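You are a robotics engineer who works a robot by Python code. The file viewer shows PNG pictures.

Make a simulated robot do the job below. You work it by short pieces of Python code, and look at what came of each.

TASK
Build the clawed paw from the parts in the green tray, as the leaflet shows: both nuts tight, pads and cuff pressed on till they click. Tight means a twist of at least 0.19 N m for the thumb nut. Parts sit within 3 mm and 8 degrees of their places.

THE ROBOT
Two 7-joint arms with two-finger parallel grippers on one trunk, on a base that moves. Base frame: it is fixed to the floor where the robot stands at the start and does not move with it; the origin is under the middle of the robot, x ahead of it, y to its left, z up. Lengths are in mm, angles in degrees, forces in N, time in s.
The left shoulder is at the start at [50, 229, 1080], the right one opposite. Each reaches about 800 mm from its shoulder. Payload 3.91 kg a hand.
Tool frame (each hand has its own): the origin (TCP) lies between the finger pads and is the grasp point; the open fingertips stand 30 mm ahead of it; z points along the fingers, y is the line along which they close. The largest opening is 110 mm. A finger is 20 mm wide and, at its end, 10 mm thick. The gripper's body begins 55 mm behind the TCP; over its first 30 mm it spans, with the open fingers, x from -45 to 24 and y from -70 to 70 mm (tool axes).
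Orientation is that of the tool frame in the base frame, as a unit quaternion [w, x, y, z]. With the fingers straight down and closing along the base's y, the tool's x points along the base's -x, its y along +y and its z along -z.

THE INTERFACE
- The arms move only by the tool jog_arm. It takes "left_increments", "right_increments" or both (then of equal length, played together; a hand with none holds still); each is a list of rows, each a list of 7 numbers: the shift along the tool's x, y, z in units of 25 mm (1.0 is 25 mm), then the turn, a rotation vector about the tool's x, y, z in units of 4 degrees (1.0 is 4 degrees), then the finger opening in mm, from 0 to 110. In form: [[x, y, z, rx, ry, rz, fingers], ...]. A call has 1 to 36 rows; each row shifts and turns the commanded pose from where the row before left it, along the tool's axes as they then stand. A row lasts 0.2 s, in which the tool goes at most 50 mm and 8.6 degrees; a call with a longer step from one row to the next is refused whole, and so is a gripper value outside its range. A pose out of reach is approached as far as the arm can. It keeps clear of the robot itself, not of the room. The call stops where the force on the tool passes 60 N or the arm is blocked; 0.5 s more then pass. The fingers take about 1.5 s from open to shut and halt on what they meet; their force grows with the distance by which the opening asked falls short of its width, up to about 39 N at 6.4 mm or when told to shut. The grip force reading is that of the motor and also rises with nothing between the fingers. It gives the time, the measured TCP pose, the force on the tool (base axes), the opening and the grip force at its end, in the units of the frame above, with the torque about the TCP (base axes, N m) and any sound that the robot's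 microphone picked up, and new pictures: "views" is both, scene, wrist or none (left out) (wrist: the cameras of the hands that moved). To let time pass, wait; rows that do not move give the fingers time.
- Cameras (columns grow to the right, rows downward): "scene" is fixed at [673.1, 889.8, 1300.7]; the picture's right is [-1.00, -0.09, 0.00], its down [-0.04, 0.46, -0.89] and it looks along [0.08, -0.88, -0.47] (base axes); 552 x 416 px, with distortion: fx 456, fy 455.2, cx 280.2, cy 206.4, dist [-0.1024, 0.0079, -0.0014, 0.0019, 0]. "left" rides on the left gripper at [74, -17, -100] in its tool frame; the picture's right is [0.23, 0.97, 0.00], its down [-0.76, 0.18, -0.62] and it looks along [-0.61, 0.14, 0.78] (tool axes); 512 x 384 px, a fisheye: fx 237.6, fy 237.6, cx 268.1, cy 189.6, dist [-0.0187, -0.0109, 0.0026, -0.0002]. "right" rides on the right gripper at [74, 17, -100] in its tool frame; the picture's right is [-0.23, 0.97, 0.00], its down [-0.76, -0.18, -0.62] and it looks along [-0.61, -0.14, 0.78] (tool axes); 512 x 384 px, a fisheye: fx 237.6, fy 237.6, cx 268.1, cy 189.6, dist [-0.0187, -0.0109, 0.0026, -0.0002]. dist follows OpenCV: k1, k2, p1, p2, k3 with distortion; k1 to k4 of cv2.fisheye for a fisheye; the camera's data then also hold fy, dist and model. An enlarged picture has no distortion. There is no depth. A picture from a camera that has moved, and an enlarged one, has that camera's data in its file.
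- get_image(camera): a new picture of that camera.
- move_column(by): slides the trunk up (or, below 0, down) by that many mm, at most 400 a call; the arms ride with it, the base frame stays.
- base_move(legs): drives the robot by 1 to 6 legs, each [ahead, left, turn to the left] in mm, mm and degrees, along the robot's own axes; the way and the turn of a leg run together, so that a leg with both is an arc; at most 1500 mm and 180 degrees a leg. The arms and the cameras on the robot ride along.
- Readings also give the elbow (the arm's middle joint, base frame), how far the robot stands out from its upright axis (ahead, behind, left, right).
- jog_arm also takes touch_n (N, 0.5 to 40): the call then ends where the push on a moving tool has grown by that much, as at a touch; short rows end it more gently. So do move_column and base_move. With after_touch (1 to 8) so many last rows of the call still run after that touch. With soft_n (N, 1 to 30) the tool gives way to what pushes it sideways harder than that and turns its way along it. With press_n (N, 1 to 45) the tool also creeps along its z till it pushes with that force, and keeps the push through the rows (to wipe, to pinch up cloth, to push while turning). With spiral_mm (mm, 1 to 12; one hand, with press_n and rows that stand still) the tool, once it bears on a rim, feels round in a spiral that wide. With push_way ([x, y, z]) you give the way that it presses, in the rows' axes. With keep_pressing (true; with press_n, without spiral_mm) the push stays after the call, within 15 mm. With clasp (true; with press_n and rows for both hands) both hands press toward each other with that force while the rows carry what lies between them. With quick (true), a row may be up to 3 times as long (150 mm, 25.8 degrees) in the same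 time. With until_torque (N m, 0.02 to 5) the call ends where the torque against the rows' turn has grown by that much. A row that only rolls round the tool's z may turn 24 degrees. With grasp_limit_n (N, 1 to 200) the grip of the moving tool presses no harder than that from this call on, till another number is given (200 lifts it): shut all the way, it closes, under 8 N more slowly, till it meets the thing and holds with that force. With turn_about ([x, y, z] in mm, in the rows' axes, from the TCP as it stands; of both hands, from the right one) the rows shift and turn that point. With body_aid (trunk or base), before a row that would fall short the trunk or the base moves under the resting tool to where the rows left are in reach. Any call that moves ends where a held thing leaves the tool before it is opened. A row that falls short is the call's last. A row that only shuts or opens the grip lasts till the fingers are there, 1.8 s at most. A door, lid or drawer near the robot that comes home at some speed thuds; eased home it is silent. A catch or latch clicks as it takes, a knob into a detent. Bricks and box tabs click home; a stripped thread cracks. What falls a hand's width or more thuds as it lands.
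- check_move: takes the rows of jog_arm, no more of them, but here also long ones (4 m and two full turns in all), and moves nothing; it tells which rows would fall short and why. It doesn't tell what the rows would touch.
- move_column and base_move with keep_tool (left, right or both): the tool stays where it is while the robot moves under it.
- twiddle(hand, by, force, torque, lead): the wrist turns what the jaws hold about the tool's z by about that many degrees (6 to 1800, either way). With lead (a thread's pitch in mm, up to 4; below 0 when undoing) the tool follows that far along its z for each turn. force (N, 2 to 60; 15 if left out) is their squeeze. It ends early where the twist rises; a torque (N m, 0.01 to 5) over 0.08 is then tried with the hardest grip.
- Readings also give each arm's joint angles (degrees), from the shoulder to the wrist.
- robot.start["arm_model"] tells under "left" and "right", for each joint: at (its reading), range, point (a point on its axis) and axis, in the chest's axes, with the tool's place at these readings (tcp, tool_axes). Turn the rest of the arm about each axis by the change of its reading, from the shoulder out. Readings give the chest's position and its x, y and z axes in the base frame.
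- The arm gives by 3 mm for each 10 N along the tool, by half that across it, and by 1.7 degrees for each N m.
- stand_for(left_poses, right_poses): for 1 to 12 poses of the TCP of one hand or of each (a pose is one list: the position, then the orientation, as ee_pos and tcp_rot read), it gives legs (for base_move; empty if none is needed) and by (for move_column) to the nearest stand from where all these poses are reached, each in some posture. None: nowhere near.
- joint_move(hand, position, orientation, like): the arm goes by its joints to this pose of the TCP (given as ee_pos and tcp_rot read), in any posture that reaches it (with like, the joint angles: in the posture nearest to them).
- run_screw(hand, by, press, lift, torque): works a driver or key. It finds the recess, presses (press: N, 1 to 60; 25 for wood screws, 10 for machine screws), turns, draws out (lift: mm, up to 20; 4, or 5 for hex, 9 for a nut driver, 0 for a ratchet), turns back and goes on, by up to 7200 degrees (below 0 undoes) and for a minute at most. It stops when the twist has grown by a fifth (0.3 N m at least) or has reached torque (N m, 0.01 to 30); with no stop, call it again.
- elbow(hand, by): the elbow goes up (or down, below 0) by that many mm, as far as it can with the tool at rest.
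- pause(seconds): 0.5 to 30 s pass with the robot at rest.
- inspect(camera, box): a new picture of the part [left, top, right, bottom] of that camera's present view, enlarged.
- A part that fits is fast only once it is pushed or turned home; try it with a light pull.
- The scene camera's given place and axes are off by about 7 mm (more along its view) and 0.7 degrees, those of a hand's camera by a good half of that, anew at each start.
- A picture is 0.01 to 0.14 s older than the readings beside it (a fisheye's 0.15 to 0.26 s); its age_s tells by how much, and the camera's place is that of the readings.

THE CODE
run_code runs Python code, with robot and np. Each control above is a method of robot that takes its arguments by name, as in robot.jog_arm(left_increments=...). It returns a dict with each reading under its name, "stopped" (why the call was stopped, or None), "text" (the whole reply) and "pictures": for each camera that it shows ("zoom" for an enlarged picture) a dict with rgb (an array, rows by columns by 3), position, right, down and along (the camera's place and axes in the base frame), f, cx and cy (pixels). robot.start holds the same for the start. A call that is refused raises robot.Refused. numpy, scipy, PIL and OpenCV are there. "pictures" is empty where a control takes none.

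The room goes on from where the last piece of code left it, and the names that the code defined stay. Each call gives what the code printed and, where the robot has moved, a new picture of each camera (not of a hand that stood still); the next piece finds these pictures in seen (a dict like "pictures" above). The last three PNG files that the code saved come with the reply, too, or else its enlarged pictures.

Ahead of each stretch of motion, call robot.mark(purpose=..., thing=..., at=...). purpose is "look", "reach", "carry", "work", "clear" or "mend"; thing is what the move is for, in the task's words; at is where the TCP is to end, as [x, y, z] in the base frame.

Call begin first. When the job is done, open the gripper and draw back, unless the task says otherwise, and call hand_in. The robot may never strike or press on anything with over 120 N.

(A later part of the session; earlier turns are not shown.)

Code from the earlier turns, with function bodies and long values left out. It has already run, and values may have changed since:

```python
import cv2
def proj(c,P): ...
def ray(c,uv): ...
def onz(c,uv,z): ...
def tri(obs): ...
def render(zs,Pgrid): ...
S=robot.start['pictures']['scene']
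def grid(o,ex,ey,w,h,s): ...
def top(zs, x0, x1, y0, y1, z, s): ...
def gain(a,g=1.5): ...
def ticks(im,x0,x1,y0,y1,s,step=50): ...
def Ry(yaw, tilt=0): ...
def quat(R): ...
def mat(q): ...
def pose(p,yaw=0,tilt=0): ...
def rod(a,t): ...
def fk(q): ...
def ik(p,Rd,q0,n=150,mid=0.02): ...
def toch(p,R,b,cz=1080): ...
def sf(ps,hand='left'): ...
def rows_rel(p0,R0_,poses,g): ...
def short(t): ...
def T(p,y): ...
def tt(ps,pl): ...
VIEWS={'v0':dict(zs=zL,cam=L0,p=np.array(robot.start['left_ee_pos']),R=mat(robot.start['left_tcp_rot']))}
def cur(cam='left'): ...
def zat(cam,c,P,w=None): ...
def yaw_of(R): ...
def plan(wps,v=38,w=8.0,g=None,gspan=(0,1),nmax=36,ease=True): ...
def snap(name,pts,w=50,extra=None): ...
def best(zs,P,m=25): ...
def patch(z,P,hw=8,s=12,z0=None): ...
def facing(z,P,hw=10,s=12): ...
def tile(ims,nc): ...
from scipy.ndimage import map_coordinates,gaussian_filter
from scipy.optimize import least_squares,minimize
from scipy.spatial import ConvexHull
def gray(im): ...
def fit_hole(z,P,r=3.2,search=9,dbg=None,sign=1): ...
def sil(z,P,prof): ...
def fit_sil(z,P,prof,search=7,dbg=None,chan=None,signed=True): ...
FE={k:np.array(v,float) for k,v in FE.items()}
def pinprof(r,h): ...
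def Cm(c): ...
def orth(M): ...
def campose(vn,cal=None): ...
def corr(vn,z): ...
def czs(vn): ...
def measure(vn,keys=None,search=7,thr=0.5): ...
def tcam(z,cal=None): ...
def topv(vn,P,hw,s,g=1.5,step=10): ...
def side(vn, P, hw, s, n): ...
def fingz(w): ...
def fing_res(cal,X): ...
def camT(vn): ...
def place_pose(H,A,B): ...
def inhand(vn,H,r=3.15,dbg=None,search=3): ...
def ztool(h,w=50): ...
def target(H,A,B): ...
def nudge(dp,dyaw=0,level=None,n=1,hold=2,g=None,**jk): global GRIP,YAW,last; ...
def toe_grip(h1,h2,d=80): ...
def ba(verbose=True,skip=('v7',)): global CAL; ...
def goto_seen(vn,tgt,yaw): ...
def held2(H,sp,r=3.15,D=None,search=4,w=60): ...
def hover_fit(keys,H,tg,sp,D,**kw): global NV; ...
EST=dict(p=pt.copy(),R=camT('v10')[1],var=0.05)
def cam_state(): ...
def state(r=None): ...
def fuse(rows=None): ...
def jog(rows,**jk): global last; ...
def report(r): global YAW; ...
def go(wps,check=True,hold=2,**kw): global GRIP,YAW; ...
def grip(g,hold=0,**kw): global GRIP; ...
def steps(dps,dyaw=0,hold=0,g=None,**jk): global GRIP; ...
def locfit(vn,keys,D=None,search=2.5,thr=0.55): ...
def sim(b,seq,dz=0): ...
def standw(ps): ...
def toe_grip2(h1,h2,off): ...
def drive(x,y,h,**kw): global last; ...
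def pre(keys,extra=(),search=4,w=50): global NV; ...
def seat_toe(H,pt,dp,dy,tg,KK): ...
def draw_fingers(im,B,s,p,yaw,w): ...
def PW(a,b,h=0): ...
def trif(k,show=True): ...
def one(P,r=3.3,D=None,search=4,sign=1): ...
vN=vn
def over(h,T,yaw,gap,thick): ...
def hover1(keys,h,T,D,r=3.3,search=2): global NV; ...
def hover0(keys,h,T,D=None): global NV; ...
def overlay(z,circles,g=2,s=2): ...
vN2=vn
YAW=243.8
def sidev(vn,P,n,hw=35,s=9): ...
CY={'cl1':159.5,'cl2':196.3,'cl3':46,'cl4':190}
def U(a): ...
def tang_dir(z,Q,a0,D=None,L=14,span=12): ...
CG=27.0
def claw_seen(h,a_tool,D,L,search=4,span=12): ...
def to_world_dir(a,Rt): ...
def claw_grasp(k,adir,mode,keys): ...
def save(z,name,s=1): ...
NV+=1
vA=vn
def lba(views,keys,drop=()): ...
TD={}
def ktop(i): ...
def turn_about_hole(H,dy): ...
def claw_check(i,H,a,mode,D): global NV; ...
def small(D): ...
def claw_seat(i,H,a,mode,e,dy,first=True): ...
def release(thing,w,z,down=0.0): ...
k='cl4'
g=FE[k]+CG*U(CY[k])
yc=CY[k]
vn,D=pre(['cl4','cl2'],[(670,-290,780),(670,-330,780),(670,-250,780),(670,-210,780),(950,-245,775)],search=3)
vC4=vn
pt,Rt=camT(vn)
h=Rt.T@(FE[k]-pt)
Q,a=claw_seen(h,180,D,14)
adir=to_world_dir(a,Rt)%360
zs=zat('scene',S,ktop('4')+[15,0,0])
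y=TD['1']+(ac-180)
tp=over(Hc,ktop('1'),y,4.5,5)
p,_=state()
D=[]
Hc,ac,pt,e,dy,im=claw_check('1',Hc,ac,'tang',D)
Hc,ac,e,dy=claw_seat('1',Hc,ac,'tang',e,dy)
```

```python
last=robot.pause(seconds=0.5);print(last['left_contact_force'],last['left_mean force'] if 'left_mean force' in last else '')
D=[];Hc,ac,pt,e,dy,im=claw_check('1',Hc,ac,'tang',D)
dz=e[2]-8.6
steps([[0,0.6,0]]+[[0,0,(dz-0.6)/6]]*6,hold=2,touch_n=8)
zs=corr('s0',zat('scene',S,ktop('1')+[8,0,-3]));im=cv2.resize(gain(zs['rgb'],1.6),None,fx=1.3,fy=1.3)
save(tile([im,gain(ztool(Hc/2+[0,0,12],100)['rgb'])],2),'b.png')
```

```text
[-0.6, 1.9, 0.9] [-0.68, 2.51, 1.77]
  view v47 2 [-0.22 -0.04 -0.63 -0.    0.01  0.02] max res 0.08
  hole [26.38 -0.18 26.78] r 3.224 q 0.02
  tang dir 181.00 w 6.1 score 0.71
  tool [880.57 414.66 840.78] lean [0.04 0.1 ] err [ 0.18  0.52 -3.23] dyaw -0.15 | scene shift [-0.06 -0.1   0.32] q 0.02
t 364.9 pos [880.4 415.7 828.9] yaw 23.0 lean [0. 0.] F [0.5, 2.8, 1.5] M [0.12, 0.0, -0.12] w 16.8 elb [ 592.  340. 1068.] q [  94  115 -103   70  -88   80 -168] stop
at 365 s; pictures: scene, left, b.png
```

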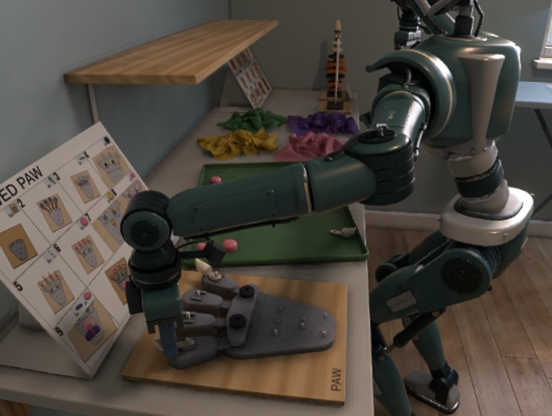

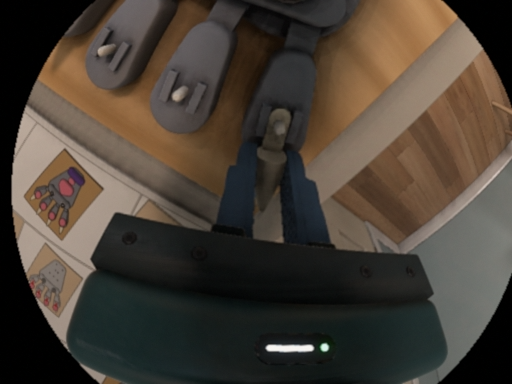

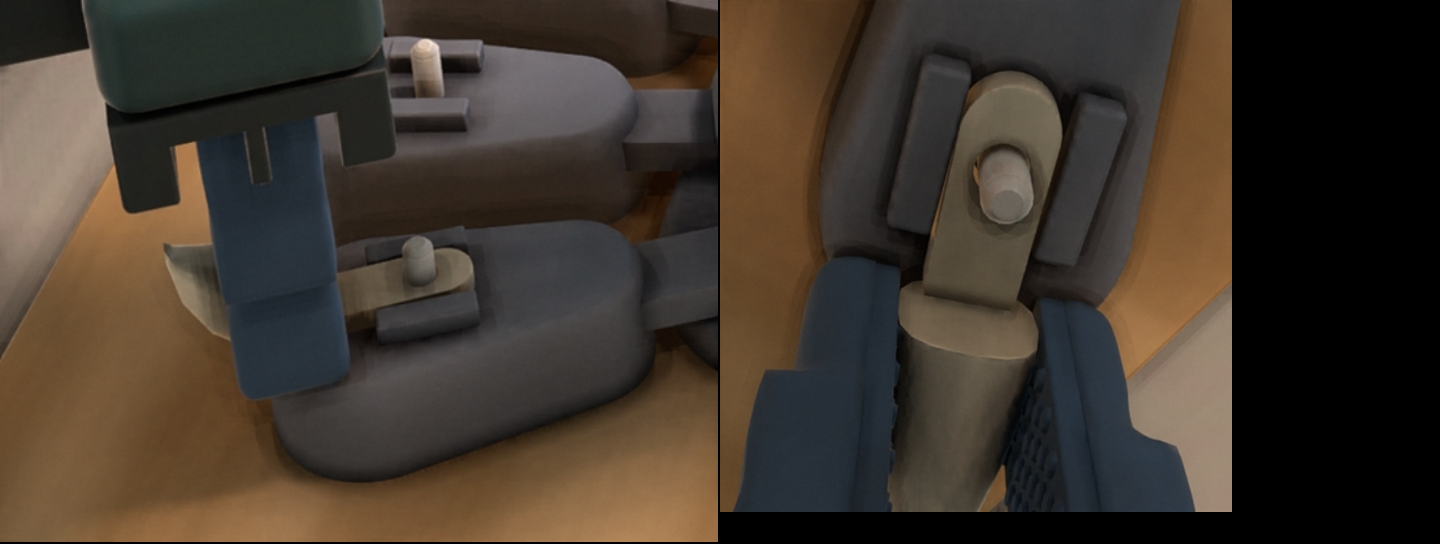

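```python
release('second claw',27,868)
DONE=['k4','k1']
k='cl2';g=FE[k]+CG*U(CY[k]);yc=CY[k]-180
robot.mark(purpose='reach',thing='third claw',at=[g[0],g[1],795])
go([([872,190,866],21),([878,30,840],18),([g[0],g[1]+6,831],yc),([g[0],g[1],824],yc)],v=40,g=29)
vn,D=pre(['cl2'],[(945,-113,775),(920,-12,775),(856,80,775),(905,98,775),(950,-245,775)],search=3);locfit(vn,['cl2']);vC2=vn
pt,Rt=camT(vn);h=Rt.T@(FE[k]-pt);Q,a=claw_seen(h,0,D,6);adir=to_world_dir(a,Rt)%360;print(adir,pt,state()[0])
zs=zat('scene',S,ktop('1')+[15,0,0]);save(tile([gain(zs['rgb']),D[-1]],2),'a.png')
```

```text
t 365.7 pos [880.6 415.1 828.7] yaw 23.0 lean [-0.  0.] F [-0.7, -0.3, -0.9] M [0.04, 0.02, 0.01] w 26.7 elb [ 592.  340. 1068.] q [  94  115 -103   70  -88   80 -168] stop 
t 366.4 pos [879.4 415.5 867.1] yaw 23.0 lean [-0. -0.] F [-1.0, -0.2, 0.2] M [0.01, -0.02, -0.01] w 26.7 elb [ 586.  341. 1076.] q [  91  116  -95   71  -89   86 -168] stop 
t 370.0 pos [885.  -77.3 825.3] yaw 16.5 lean [-0.  -0.2] F [-0.1, 0.2, 0.5] M [-0.03, 0.0, -0.02] w 28.6 elb [ 786.  203. 1073.] q [ 86  70 -97 109 -95  80 -89] stop 
  view v48 1 [-0.27 -0.79 -0.39 -0.01  0.01 -0.01] max res 0.02
  hole [-26.01   1.28  58.27] r 3.218 q 0.01
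  tang dir -1.00 w 6.0 score 0.97
197.5612955461297 [885.6910138  -77.99020409 825.90842981] [885.02710007 -77.30015357 825.29886704]
at 370 s; pictures: scene, left, a.png
```

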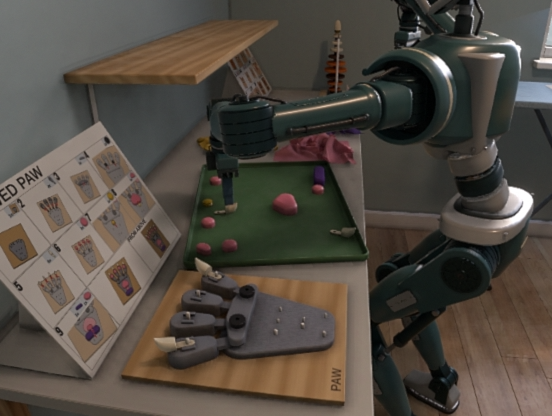

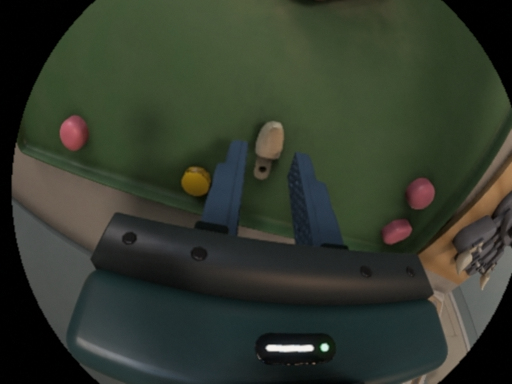

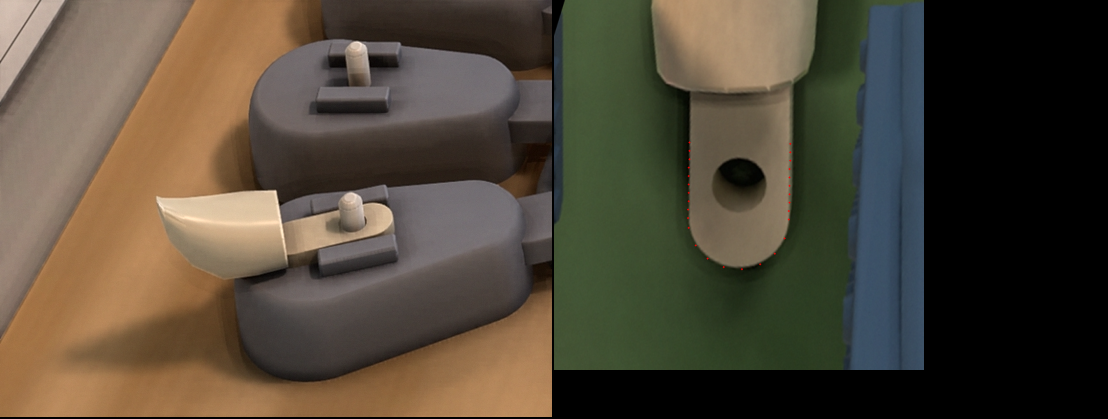

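```python
EST['p']=0.8*pt+0.2*EST['p']
Hc,ac=claw_grasp('cl2',196.8,'tip',[])
y=TD['3']+180+ac;tp=over(Hc,ktop('3'),y,4.5,5);p,_=state();print(y,tp)
robot.mark(purpose='carry',thing='third claw',at=[tp[0],tp[1],830])
go([([p[0]-2,p[1]+3,828],YAW+3),([868,70,850],85),([880,200,878],145),([tp[0]-1,tp[1]-6,868],y-2),(tp,y)],v=40,w=8.3)
D=[];Hc,ac,pt,e,dy,im=claw_check('3',Hc,ac,'tip',D);save(small(D),'a.png');save(im,'b.png')
```

```text
t 371.1 pos [885.2 -77.3 795.6] yaw 16.7 lean [ 0.  -0.2] F [0.3, 0.6, 0.0] M [-0.01, -0.04, 0.02] w 28.6 elb [ 785.  198. 1061.] q [ 82  69 -98 108 -98  76 -89] stop 
t 372.3 pos [885.4 -77.2 795.8] yaw 16.7 lean [ 0.  -0.2] F [0.1, -0.9, 0.1] M [0.0, -0.01, -0.05] w 16.7 elb [ 785.  198. 1061.] q [ 82  69 -98 108 -98  76 -89] stop 
  hole [-26.27   0.57  28.27] r 3.228 q 0.03
  tang dir 0.00 w 5.9 score 0.57
170.07339363283074 [893.95204393 286.2451346  848.86763268]
t 377.2 pos [893.1 286.4 849.6] yaw 170.1 lean [0.2 0.1] F [-0.3, -0.3, -0.5] M [0.03, -0.02, 0.0] w 16.7 elb [ 594.  338. 1076.] q [ 90 114 -97  94 -91  83   4] stop 
  view v49 1 [-0.23  0.29  0.27  0.01  0.01 -0.  ] max res 0.01
  hole [-26.26   0.53  28.27] r 3.249 q 0.01
  tang dir 0.00 w 5.9 score 0.53
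  tool [892.84 286.04 850.56] lean [0.45 0.24] err [  1.     0.05 -10.79] dyaw -0.05 | scene shift [-0.13  0.03 -0.22] q 0.02
at 377 s; pictures: scene, left, a.png, b.png
```

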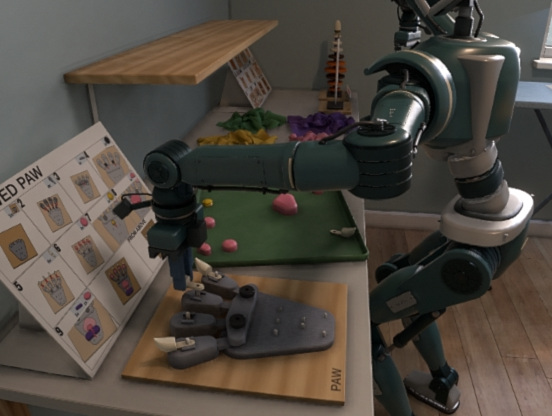

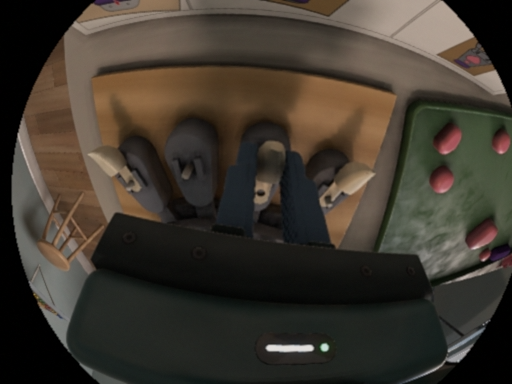

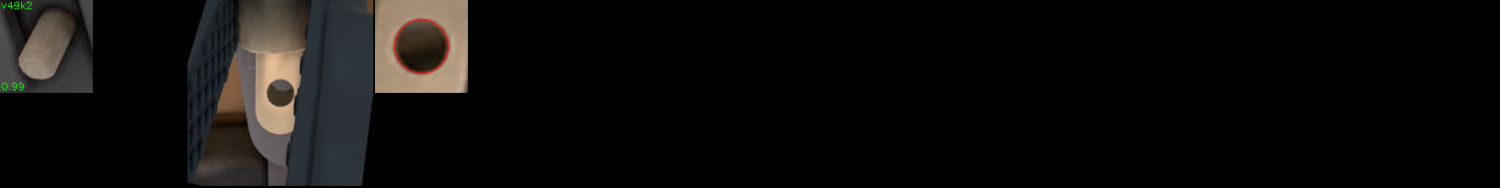

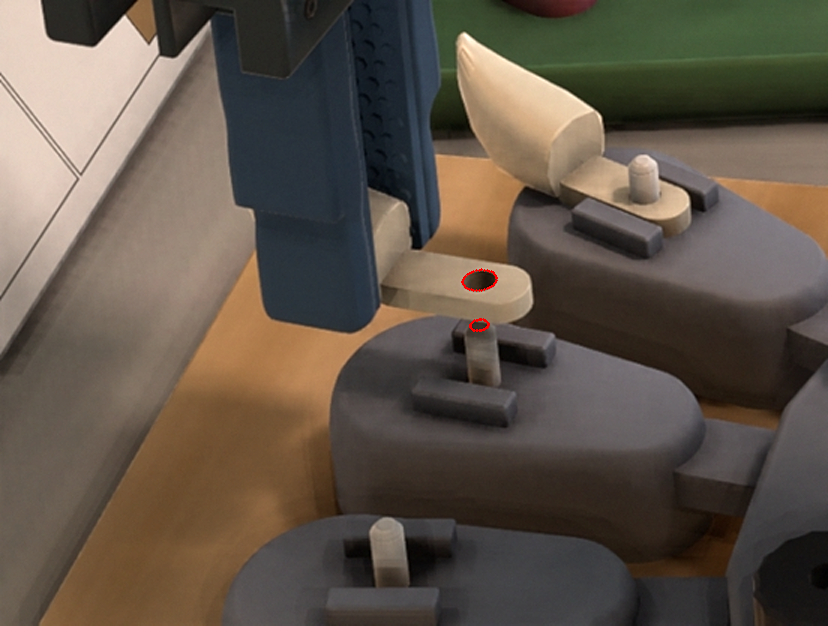

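```python
def claw_seat(i,H,a,mode,e,dy,first=True):
    D=[]
    if first:
        steps([np.r_[e[:2]*0.9,min(0,e[2]+6.7)]+turn_about_hole(H,dy)],dy,hold=2)
        H,a,pt,e,dy,im=claw_check(i,H,a,mode,D)
    if np.hypot(*e[:2])<0.95:
        dz=e[2]-8.6
        steps([np.r_[e[:2]*0.6,-0.4]]+[[0,0,-1.5]]*2+[[0,0,(dz+3.4-0.6)/5]]*5,0,hold=2,touch_n=8)
        if last['stopped']: robot.pause(seconds=0.5)
        pt,Rt=state();zs=corr('s0',zat('scene',S,ktop(i)+[8,0,-3]));im=cv2.resize(gain(zs['rgb'],1.6),None,fx=1.3,fy=1.3)
    else: print('not lowered')
    save(tile([im,gain(ztool(H/2+[0,0,12],100)['rgb'])],2),'b.png');return H,a,e,dy
Hc,ac,e,dy=claw_seat('3',Hc,ac,'tip',e,dy)
```

```text
t 377.8 pos [893.5 286.7 846.6] yaw 170.0 lean [0.2 0.2] F [-0.1, 1.0, 0.0] M [0.03, 0.0, -0.02] w 16.7 elb [ 598.  338. 1072.] q [ 92 114 -99  94 -92  83   4] stop 
  view v50 1 [ 1.61 -0.92 -1.5  -0.02 -0.04  0.  ] max res 0.04
  hole [-26.25   0.53  28.27] r 3.250 q 0.01
  tang dir -1.25 w 5.9 score 0.54
  tool [893.97 286.52 847.05] lean [0.33 0.3 ] err [-0.29 -0.49 -7.61] dyaw -1.25 | scene shift [0.1  0.03 0.06] q 0.02
t 380.0 pos [893.2 286.7 830.2] yaw 170.1 lean [0.2 0.2] F [-0.4, -1.6, 2.6] M [0.03, 0.01, 0.0] w 16.7 elb [ 603.  338. 1070.] q [  92  113 -102   93  -91   80    4] stop
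at 380 s; pictures: scene, left, b.png
```

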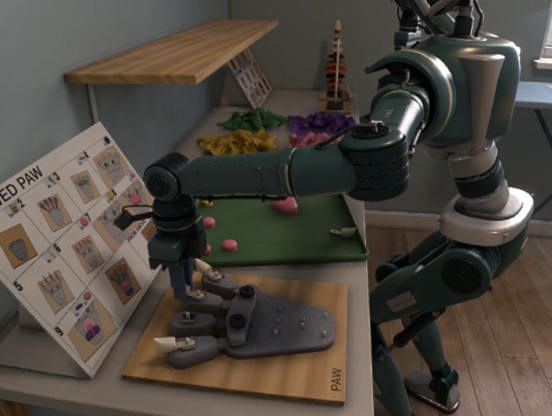

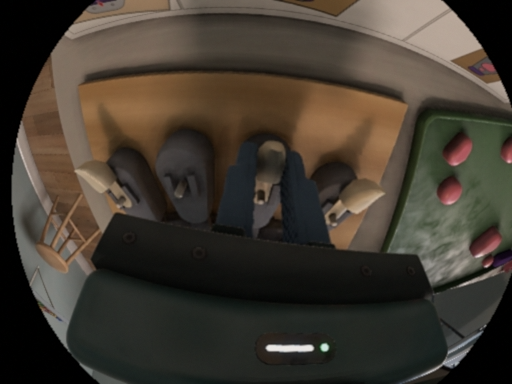

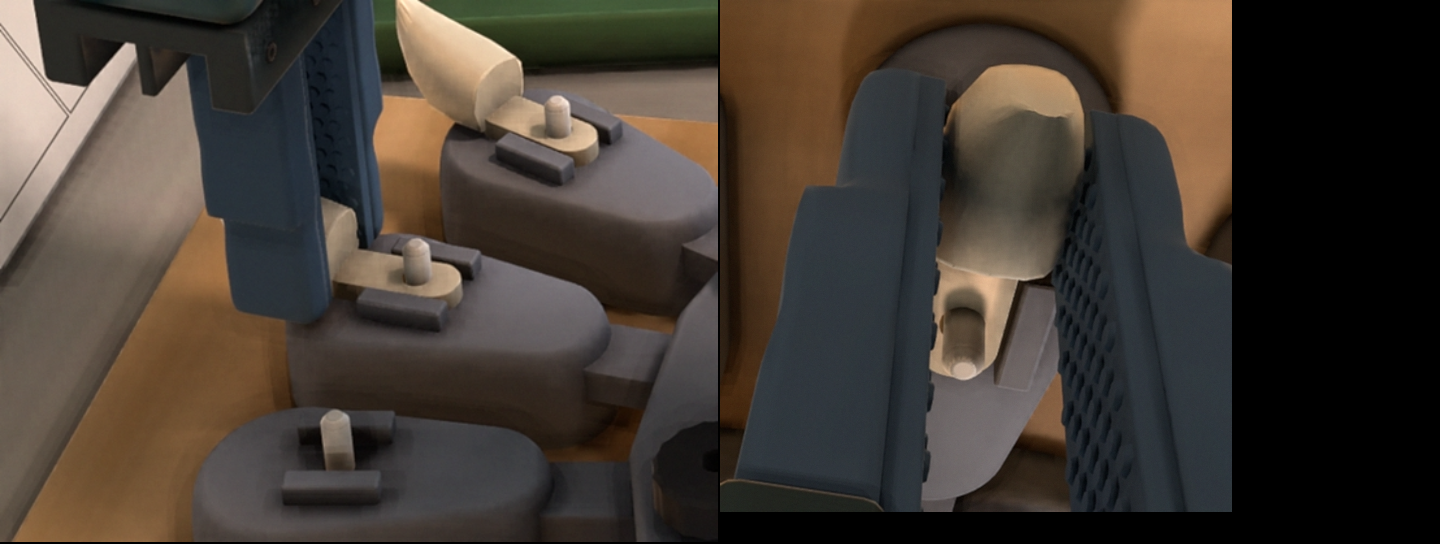

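```python
release('third claw',27,872)
DONE=['k4','k1','k3']
bx,by_,bh=last['chest position'][0],last['chest position'][1],last['robot x, y, heading'][2]
g=FE['cl1']+CG*U(159.5);print(g)
def sim2(b,seq,dz=0):
    return sim(b,seq,dz)
for dz in (80,120,160,200):
    b=(bx,by_,bh)
    print(dz,'tang',sim(b,[([780,130,900],165),([g[0]+10,g[1]+5,850],159.5),([g[0],g[1],795],159.5),([g[0]+5,g[1]+2,840],159.5),([780,150,880],80),([897,350,870],5.5),([897,350,830],5.5)],dz))
    print(dz,'tip ',sim(b,[([780,130,900],80),([g[0]+10,g[1]+5,850],-20),([g[0],g[1],795],-20.5),([g[0]+5,g[1]+2,840],-20),([780,150,880],80),([897,350,870],185),([897,350,830],185)],dz))
for dz in (0,60,120):
    print('cuff',dz,sim(b,[([820,0,870],120),([670,-290,800],90),([820,0,860],90),([780,250,870],90),([652,329,860],87),([652,329,820],87)],dz))
```

```text
t 380.6 pos [892.9 287.1 830. ] yaw 170.2 lean [0.2 0.1] F [-1.1, 0.2, -0.2] M [0.02, 0.02, 0.04] w 26.6 elb [ 602.  338. 1073.] q [  92  113 -102   93  -91   80    4] stop 
t 381.5 pos [893.7 286.2 871.6] yaw 170.2 lean [0.1 0.1] F [0.3, -0.1, 0.1] M [0.0, 0.0, -0.04] w 26.6 elb [ 595.  338. 1077.] q [ 91 114 -94  94 -91  87   4] stop 
[604.37714019   9.29706727 767.97903372]
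80 tang FS: row 2, 3, 4, 5, 6, 7 (row 2: joint 4 at its end; short by 34.0 mm and 1.0 degrees; another posture of the  /10
80 tip  FS: row 3, 4, 5, 6, 7, 8 (row 3: joint 4 at its end; short by 36.0 mm and 16.0 degrees; another posture of the /11
120 tang FS: row 3, 4, 5, 6, 7 (row 3: joint 4 at its end; short by 4.0 mm and 0.0 degrees; another posture of the arm  /11
120 tip  FS: row 3, 4, 5, 6, 7 (row 3: joint 4 at its end; short by 7.0 mm and 3.0 degrees; another posture of the arm  /11
160 tang FS: row 4, 5, 11 (row 4: joint 4 at its end; short by 35.0 mm and 1.0 degrees; another posture of the arm reac /11
160 tip  FS: row 4 (row 4: joint 4 at its end; short by 35.0 mm and 16.0 degrees; another posture of the arm reaches th /11
200 tang FS: row 5, 10, 11 (row 5: the arm would meet the robot's body; short by 37.0 mm and 0.0 degrees; another postu /11
200 tip  FS: row 5 (row 5: the arm would meet the robot's body; short by 36.0 mm and 0.0 degrees; another posture of th /11
cuff 0 every row is in reach /10
cuff 60 every row is in reach /10
cuff 120 every row is in reach /10
at 381 s; pictures: scene, left
```

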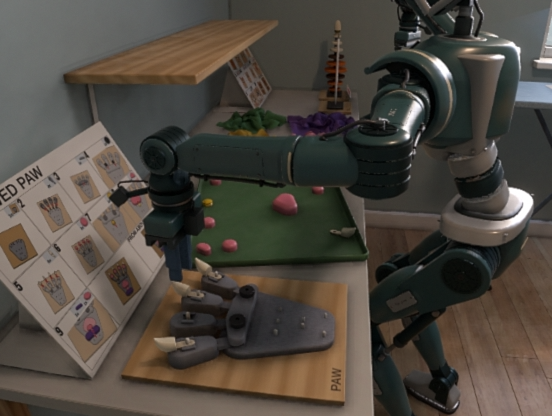

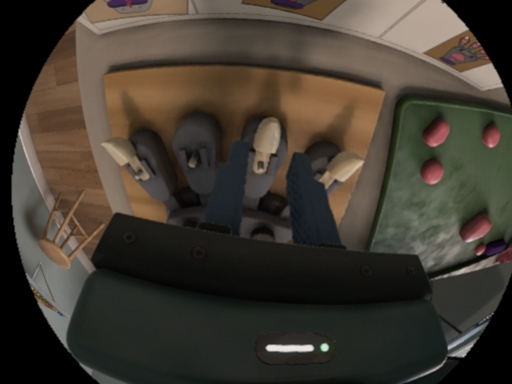

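```python
NB=(342,-62,-12)
print(sim(NB,[([760,130,870],165),([g[0]+5,g[1]+5,840],159.5),([g[0],g[1],795],159.5),([g[0]+5,g[1]+2,840],159.5),([780,170,880],80),([897,350,870],5.5),([897,350,830],5.5)]))
print(sim(NB,[([920,-12,800],60),([856,405,840],90),([800,0,860],60),([670,-205,800],30),([800,100,860],60)]))
def drive(x,y,h,**kw):
    global last
    x0,y0,h0=last['robot x, y, heading'];t=h-h0;hm=np.radians(h0+t/2);d=np.array([x-x0,y-y0]);s=np.sinc(np.radians(t)/2/np.pi)
    last=robot.base_move(legs=[[float((d[0]*np.cos(hm)+d[1]*np.sin(hm))/s),float((-d[0]*np.sin(hm)+d[1]*np.cos(hm))/s),float(t)]],**kw)
    fuse();report(last);print(last['robot x, y, heading'],last['chest position'])
robot.mark(purpose='reach',thing='fourth claw',at=[g[0],g[1],795])
drive(*NB,keep_tool='left')
k='cl1';yc=159.5
go([([770,130,866],165),([g[0]+12,g[1]+6,842],yc),([g[0],g[1],826],yc)],v=40,g=29)
vn,D=pre(['cl1'],[(745,-105,780),(670,-210,780)],search=4);locfit(vn,['cl1'],search=4);vC1=vn
pt,Rt=camT(vn);h=Rt.T@(FE[k]-pt);Q,a=claw_seen(h,180,D,14);adir=to_world_dir(a,Rt)%360;print(adir,pt,state()[0])
save(small(D),'a.png')
```

```text
every row is in reach /10
every row is in reach /13
t 385.2 pos [893.7 286.6 871.6] yaw 170.3 lean [-0.2  0.1] F [-0.4, -0.3, -0.6] M [-0.04, -0.03, -0.01] w 26.6 elb [ 622.  408. 1081.] q [ 91  70 -95  86 -89  86  18] stop 
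[343.2, -54.8, -11.8] [344.0, -56.6, 1081.6]
t 388.3 pos [604.5  10.1 826.3] yaw 159.5 lean [ 0.  -0.1] F [-0.1, 0.5, -0.3] M [0.01, -0.02, 0.0] w 28.4 elb [ 719.  288. 1042.] q [  83   40 -100  144 -106   86   96] stop 
  view v51 1 [ 1.63 -0.97 -0.55 -0.02 -0.03  0.01] max res 0.04
  hole [25.61  0.77 58.06] r 3.243 q 0.01
  tang dir 182.50 w 6.1 score 0.96
156.97515931441023 [605.8760263    9.65537456 826.02209269] [604.50300397  10.10209445 826.31085377]
at 388 s; pictures: scene, right, left, a.png
```

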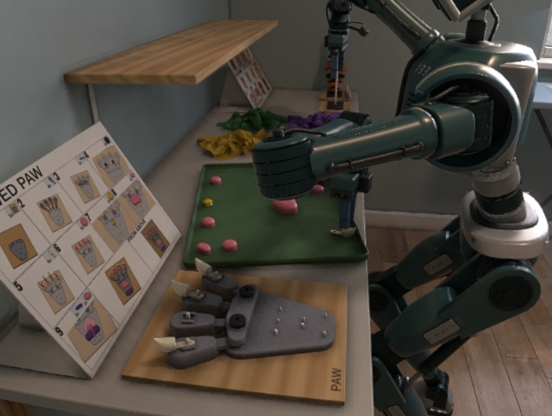

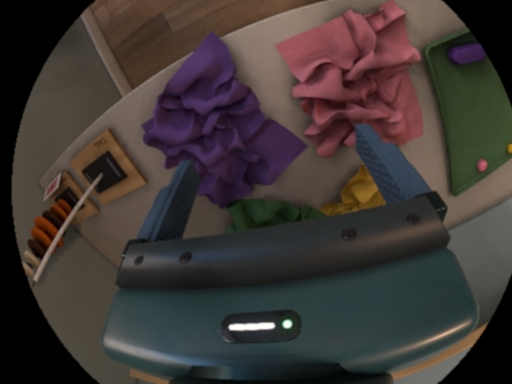

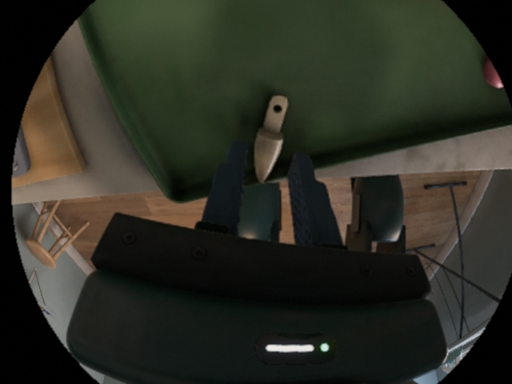

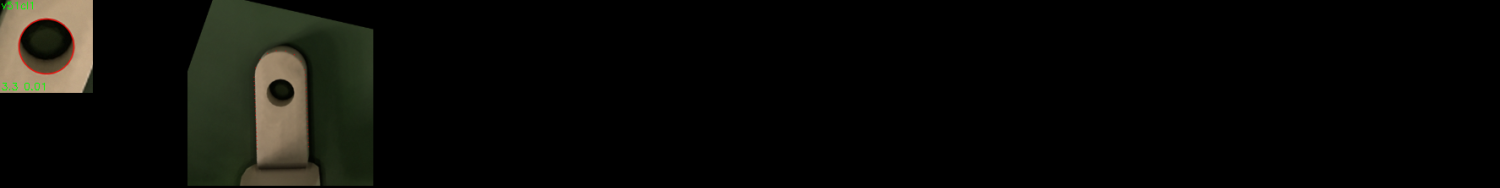

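```python
EST['p']=0.8*pt+0.2*EST['p']
Hc,ac=claw_grasp('cl1',157.5,'tang',[])
y=TD['2']+(ac-180);tp=over(Hc,ktop('2'),y,4.5,5);p,_=state();print(y,tp)
robot.mark(purpose='carry',thing='fourth claw',at=[tp[0],tp[1],830])
go([([p[0]+3,p[1],818],YAW-1),([720,80,862],115),([850,250,882],40),([tp[0]-2,tp[1]-6,870],y+2),(tp,y)],v=40,w=8.3)
FE['nR'][2]=FE['nL'][2]=815.9
D=[];Hc,ac,pt,e,dy,im=claw_check('2',Hc,ac,'tang',D);save(small(D),'a.png');save(im,'b.png')
```

```text
t 389.4 pos [603.7  11.1 795.1] yaw 157.6 lean [-0. -0.] F [-0.2, -0.5, 0.6] M [-0.01, 0.02, -0.01] w 28.4 elb [ 720.  285. 1026.] q [  79   40 -105  142 -113   83   94] stop 
t 390.4 pos [604.1  11.3 795. ] yaw 157.6 lean [-0.  -0.1] F [0.0, 0.8, -0.9] M [0.0, -0.01, 0.04] w 16.8 elb [ 720.  285. 1026.] q [  79   40 -105  142 -113   83   94] stop 
  hole [26.77 -0.12 27.04] r 3.243 q 0.02
  tang dir 180.25 w 6.1 score 0.94
5.587607990304444 [897.27675088 350.16951355 847.57487052]
t 395.1 pos [898.1 348.7 848.5] yaw 5.4 lean [0.1 0.1] F [0.0, -0.4, -0.8] M [-0.01, 0.0, 0.02] w 16.8 elb [ 608.  421. 1078.] q [  89   73  -97   79  -89   82 -157] stop 
  view v52 1 [-0.91 -0.04  0.24  0.    0.01  0.  ] max res 0.02
  hole [26.83 -0.15 27.04] r 3.245 q 0.01
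  tang dir 180.50 w 6.1 score 0.82
  tool [898.69 346.46 849.52] lean [0.23 0.23] err [ -1.35   3.57 -11.57] dyaw 0.52 | scene shift [-0.1  -0.06  0.24] q 0.03
at 395 s; pictures: scene, left, a.png, b.png
```

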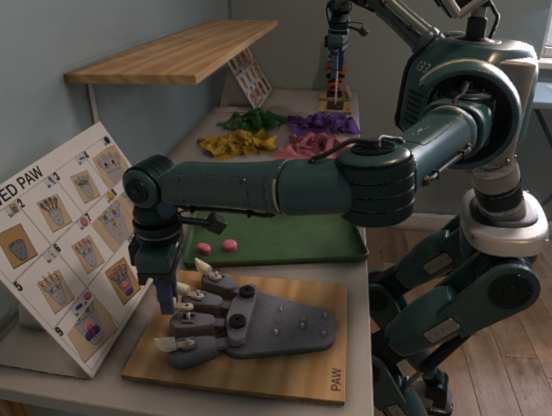

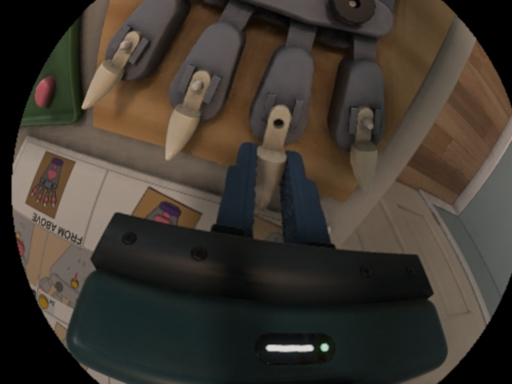

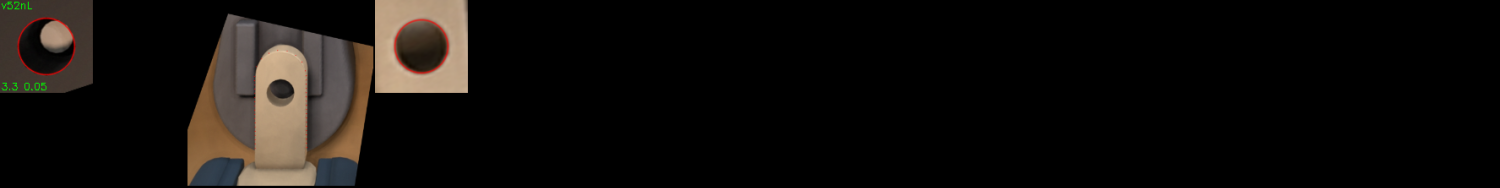

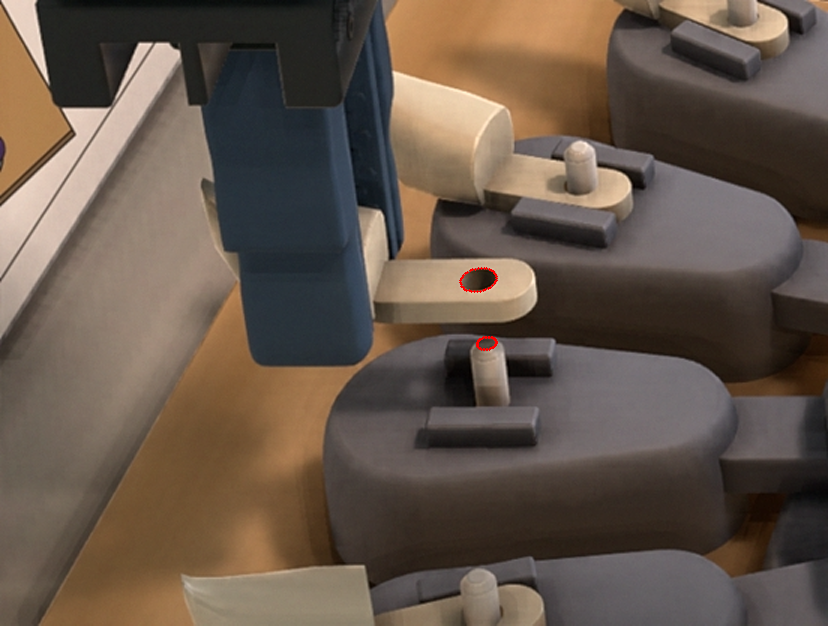

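```python
EST['p']=0.8*pt+0.2*EST['p']
steps([np.r_[e[:2]*0.95,e[2]+7]+turn_about_hole(Hc,0.3)],0.3,hold=2)
D=[];Hc,ac,pt,e,dy,im=claw_check('2',Hc,ac,'tang',D);vn='v%d'%(NV-1)
c_=VIEWS[vn]['cam'];VIEWS[vn]['zs']+=[zat('left',c_,ktop(i),44) for i in '134'];ims=[]
for i in '134':
    z=best(czs(vn),ktop(i));Q,q=fit_sil(z,ktop(i)-[0,0,4.2],pinprof(3,8.4),2,D,signed=False);print(i,np.round(Q-ktop(i),2),q)
    a_=gain(patch(z,ktop(i),6,20)).copy();cv2.circle(a_,(120,120),34,(255,0,0),1);ims.append(a_)
save(tile(ims+[gain(patch(tcam(ztool(Hc)),Hc,6,20))],4),'a.png');save(small(D),'b.png')
```

```text
t 396.0 pos [897.3 350.5 844.7] yaw 5.6 lean [0.1 0.2] F [-0.5, 0.0, 0.1] M [0.0, 0.01, -0.03] w 16.8 elb [ 605.  416. 1078.] q [  88   73  -97   78  -89   81 -157] stop 
  view v53 1 [-0.38  0.39  0.21  0.01  0.01 -0.  ] max res 0.01
  hole [26.83 -0.15 27.04] r 3.248 q 0.01
  tang dir 180.25 w 6.1 score 0.85
  tool [897.29 350.28 844.99] lean [0.31 0.21] err [-0.18 -0.27 -6.48] dyaw 0.09 | scene shift [ 0.08  0.06 -0.28] q 0.02
1 [ 0.21 -0.07 -4.2 ] 0.9006532523059455
3 [ 0.19 -0.1  -4.2 ] 0.6590472871118602
4 [ 0.07 -0.37 -4.2 ] 0.6295586392165193
at 396 s; pictures: scene, left, a.png, b.png
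```

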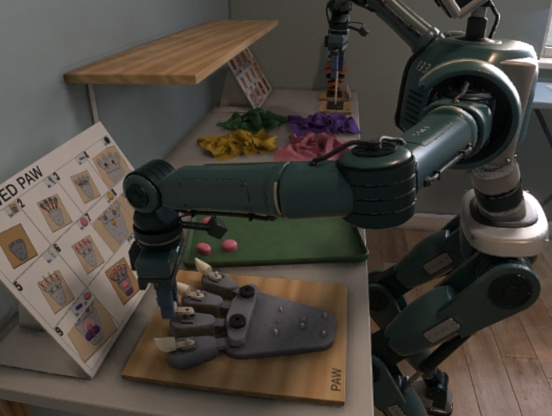

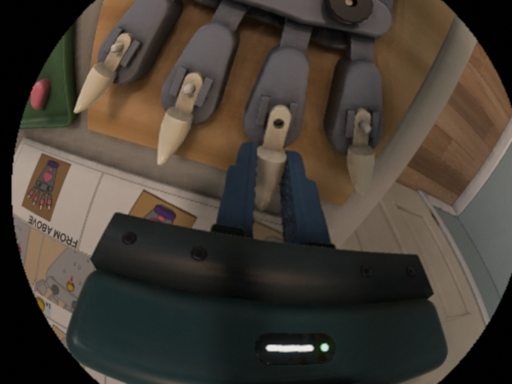

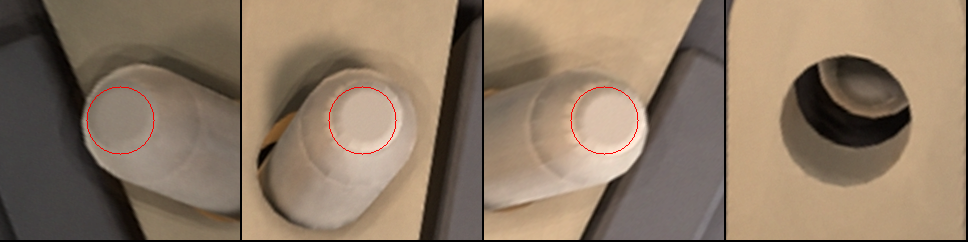

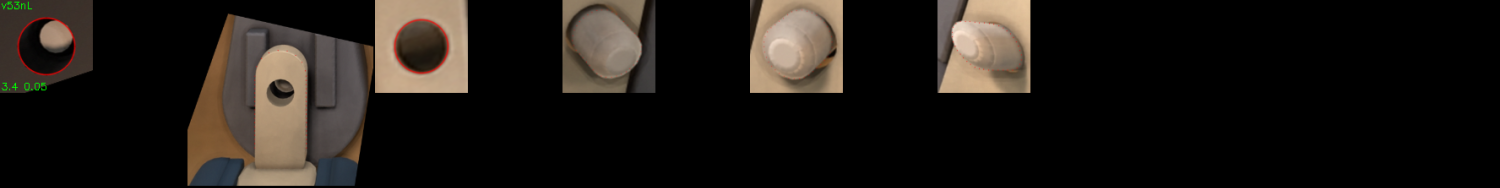

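```python
Hc,ac,e,dy=claw_seat('2',Hc,ac,'tang',e+[0.15,-0.1,0],dy,first=False)
```

```text
t 398.2 pos [896.8 350.7 828.7] yaw 5.6 lean [0.2 0.1] F [-0.7, -0.2, 3.9] M [-0.05, 0.07, 0.0] w 16.8 elb [ 607.  418. 1073.] q [  86   73  -98   78  -89   79 -158] stop
at 398 s; pictures: scene, left, b.png
```

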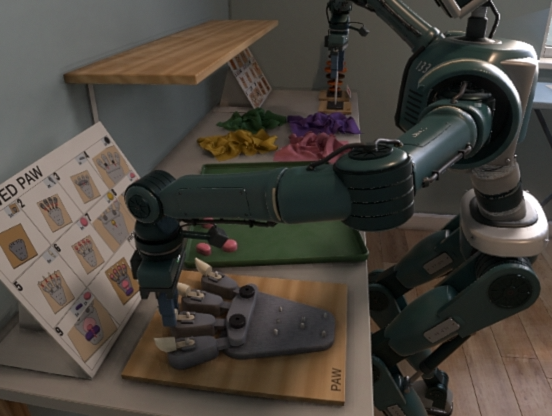

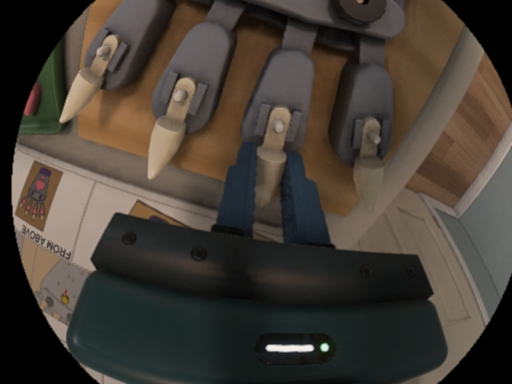

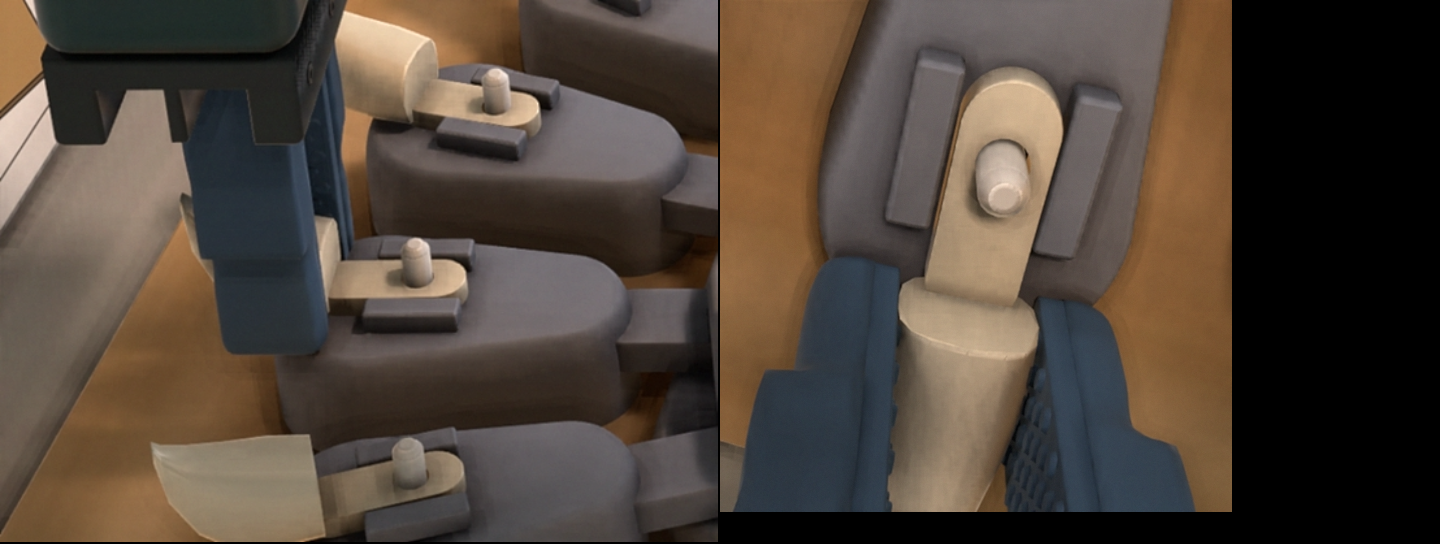

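```python
release('fourth claw',27,872)
ZF=762.8
def pinkch(im): im=im.astype(float);return 1.2*np.log((im[...,0]+12)/(im[...,1]+12))
def edges(z,P,prof,chan=pinkch,rng=2.5):
    """measured silhouette points near the model's outline"""
    E,N=sil(z,P,prof);pm=z['f']/((np.array(P)-z['position'])@z['along']);g=gaussian_filter(chan(z['rgb']),0.8)
    t=np.linspace(-rng*pm,rng*pm,61);X=E[:,None]+N[:,None]*t[None,:,None];h,w=g.shape
    pr=map_coordinates(g,[X[...,1],X[...,0]],order=1,mode='nearest');gr=np.clip(-np.gradient(pr,axis=1),0,None)
    ok=(X[...,0].min(1)>1)&(X[...,0].max(1)<w-2)&(X[...,1].min(1)>1)&(X[...,1].max(1)<h-2)&(pr[:,:8].mean(1)-pr[:,-8:].mean(1)>0.25)
    gr=gr**4+1e-12;return (E+N*((gr*t).sum(1)/gr.sum(1))[:,None])[ok],pm
def sdist(z,P,prof,pts):
    th=np.linspace(0,2*np.pi,72,endpoint=False)
    X=np.vstack([np.c_[P[0]+r*np.cos(th),P[1]+r*np.sin(th),np.full(72,P[2]+h)] for r,h in prof]);eq=ConvexHull(proj(z,X)).equations
    return (pts@eq[:,:2].T+eq[:,2]).max(1)
def padprof(p): R,h1,r2,h2,r3,h3=p;return [(R,0),(R,h1),(r2,h2),(r3,h3)]
PADS={'pA':[855,80],'pB':[921,-12],'pC':[950,-244],'pD':[668,-208]}
pp=np.array([16,9,13.5,13,7,15.])
views=['s0','v0','v1','v2','v21',vA,vC2,vN,'v13','v17',vC4,vC1,vN2]
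for it,rng in enumerate((5,2.5,1.5)):
    dat=[]
    for k,c_ in PADS.items():
        for vn in views:
            z=best(czs(vn),np.r_[c_,770],m=60)
            if z is None: continue
            E,pm=edges(z,np.r_[c_,ZF],padprof(pp),rng=rng)
            if len(E)>45: dat.append((k,vn,z,E,pm))
    ks=list(PADS)
    def res(x): return np.concatenate([sdist(z,np.r_[x[6+2*ks.index(k):8+2*ks.index(k)],ZF],padprof(x[:6]),E)/pm for k,vn,z,E,pm in dat]+[(x[:6]-pp)/3])
    o=least_squares(res,np.r_[pp,np.ravel(list(PADS.values()))],loss='cauchy',f_scale=0.3);pp=o.x[:6];PADS={k:o.x[6+2*i:8+2*i] for i,k in enumerate(ks)}
print(np.round(pp,2),{k:np.round(v,1) for k,v in PADS.items()},np.median(abs(o.fun)))
ims=[]
for k,vn,z,E,pm in dat:
    im=gain(z['rgb']).copy();E2,_=sil(z,np.r_[PADS[k],ZF],padprof(pp))
    for e_ in E2: cv2.circle(im,tuple(np.round(e_).astype(int)),1,(0,255,255),-1)
    w=int(np.ptp(E2,axis=0).max()*1.25);im=cv2.resize(cv2.getRectSubPix(im,(w,w),tuple(map(float,E2.mean(0)))),(180,180),interpolation=cv2.INTER_AREA);cv2.putText(im,k+vn,(1,10),0,0.4,(255,255,0));ims.append(im)
save(tile(ims,8),'a.png')
```

```text
t 399.0 pos [897.  350.8 828.6] yaw 5.7 lean [0.2 0.2] F [-0.2, -0.1, 2.6] M [-0.05, 0.01, -0.01] w 26.6 elb [ 608.  417. 1076.] q [  86   73  -98   78  -89   79 -157] stop 
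t 399.8 pos [896.8 351.6 870.8] yaw 5.9 lean [-0.1 -0.2] F [0.8, -0.4, 0.0] M [-0.01, 0.0, -0.02] w 26.7 elb [ 605.  420. 1082.] q [  90   74  -95   78  -89   86 -158] stop 
[16.06  9.89 13.49 14.35  7.   15.  ] {'pA': array([854.4,  81. ]), 'pB': array([922.8, -12. ]), 'pC': array([ 955.5, -245.9]), 'pD': array([ 670.7, -212.5])} 0.15641022234017757
at 400 s; pictures: scene, left, a.png
```

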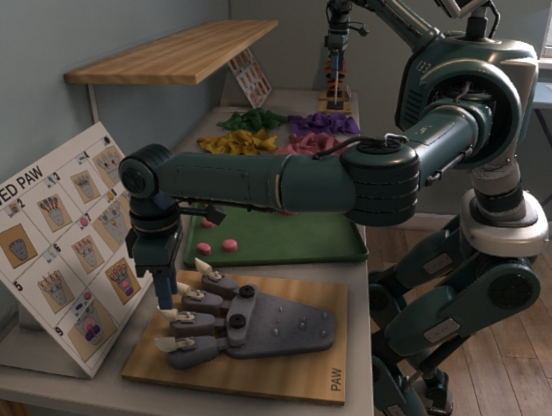

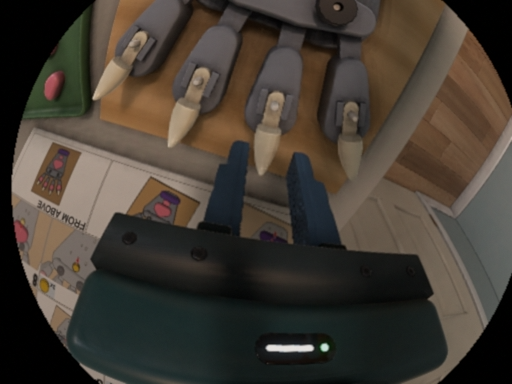

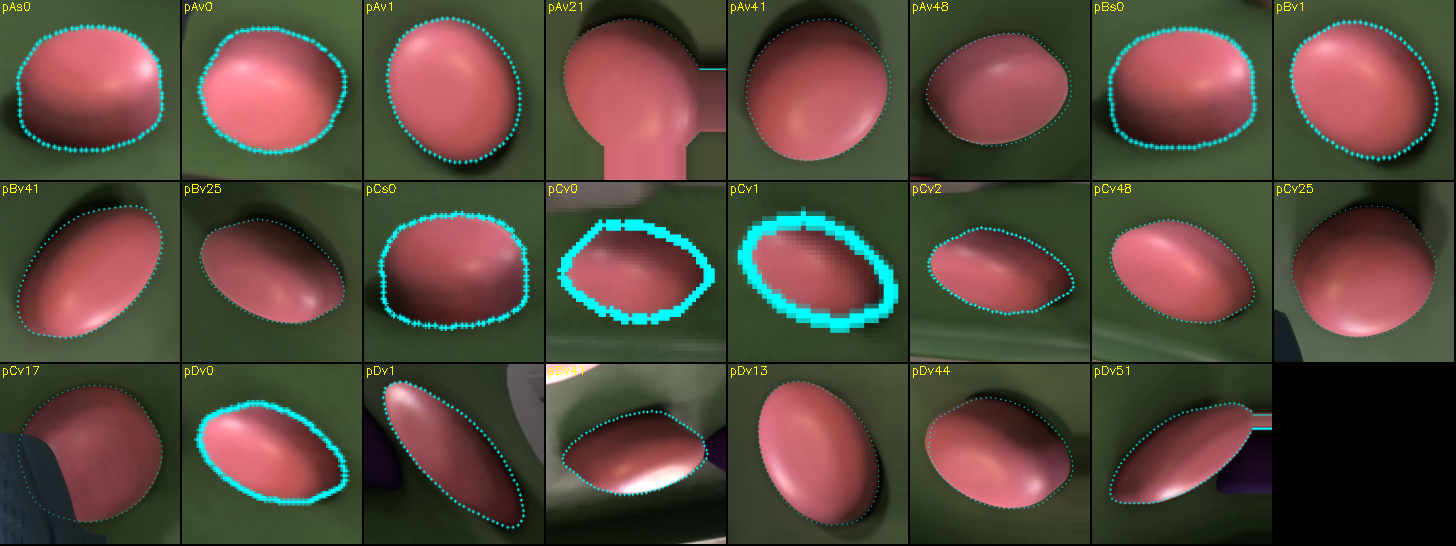

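```python
PP=padprof(pp)
def round_seen(h,prof,chan=pinkch,D=None,rngs=(3,1.5),w=100,fitz=False):
    """h: the base centre in the tool frame"""
    h=np.array(h,float);pr=[(r,-q) for r,q in prof];z=tcam(ztool(h-[0,0,prof[-1][1]/2],w))
    for rng in rngs:
        E,pm=edges(z,h,pr,chan,rng)
        o=least_squares(lambda x:np.r_[sdist(z,x,pr,E)/pm,(x[2]-h[2])*(0.5 if fitz else 50),(x[:2]-h[:2])*0.02],h,loss='cauchy',f_scale=0.2);h=o.x
    print('  round in tool',np.round(h,2),'n',len(E),'med %.2f'%np.median(abs(o.fun)))
    if D is not None:
        im=gain(z['rgb']).copy()
        for e_ in sil(z,h,pr)[0]: cv2.circle(im,tuple(np.round(e_).astype(int)),1,(0,255,255),-1)
        for e_ in E: cv2.circle(im,tuple(np.round(e_).astype(int)),1,(255,255,0),-1)
        D.append(im)
    return h
def pick_round(c,prof,chan,zg,D,gopen,limit=None):
    pt,Rt=state();h=round_seen(Rt.T@(np.r_[c,ZF]-pt),prof,chan,D,rngs=(5,2,1.2))
    W=pt+Rt@h;go([([W[0],W[1],zg],YAW)],v=16)
    pt,Rt=state();h=round_seen(Rt.T@(np.r_[W[:2],ZF]-pt),prof,chan,None,rngs=(3,1.2),fitz=True)
    if abs(h[0])>1.2 or abs(h[1])>2.5: steps([Rt@[h[0],h[1],0]]);h[:2]=0
    grip(0,hold=1);h[1]=0.1
    return round_seen(h,prof,chan,D,rngs=(2,1))
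c_=PADS['pA']
robot.mark(purpose='reach',thing='first toe pad',at=[c_[0],c_[1],795.5])
go([([870,180,866],-8),([c_[0],c_[1]+6,838],-21),([c_[0],c_[1],818],-22)],v=38,g=43)
D=[];Hp=pick_round(c_,PP,pinkch,795.5,D,43);save(tile(D,2),'a.png')
```

```text
t 402.4 pos [854.4  80.9 817.8] yaw -22.1 lean [-0.1 -0.1] F [-0.1, 0.1, 0.4] M [-0.02, 0.03, 0.0] w 41.5 elb [ 694.  331. 1061.] q [  87   50  -99   99  -94   79 -141] stop 
  round in tool [-1.21  0.14 55.  ] n 80 med 0.08
t 403.7 pos [855.2  81.  794.9] yaw -22.1 lean [-0.1 -0. ] F [-0.4, -0.1, 0.3] M [0.0, 0.02, 0.01] w 41.5 elb [ 698.  330. 1057.] q [  84   49 -100   98  -96   76 -141] stop 
  round in tool [ 0.24  0.4  32.07] n 80 med 0.03
t 404.5 pos [855.1  81.2 794.8] yaw -22.1 lean [-0.1 -0.1] F [-0.3, -0.1, -0.1] M [0.01, 0.01, -0.03] w 30.0 elb [ 698.  330. 1057.] q [  84   49 -100   98  -96   76 -141] stop 
  round in tool [ 0.23  0.33 32.07] n 76 med 0.06
at 405 s; pictures: scene, left, a.png
```

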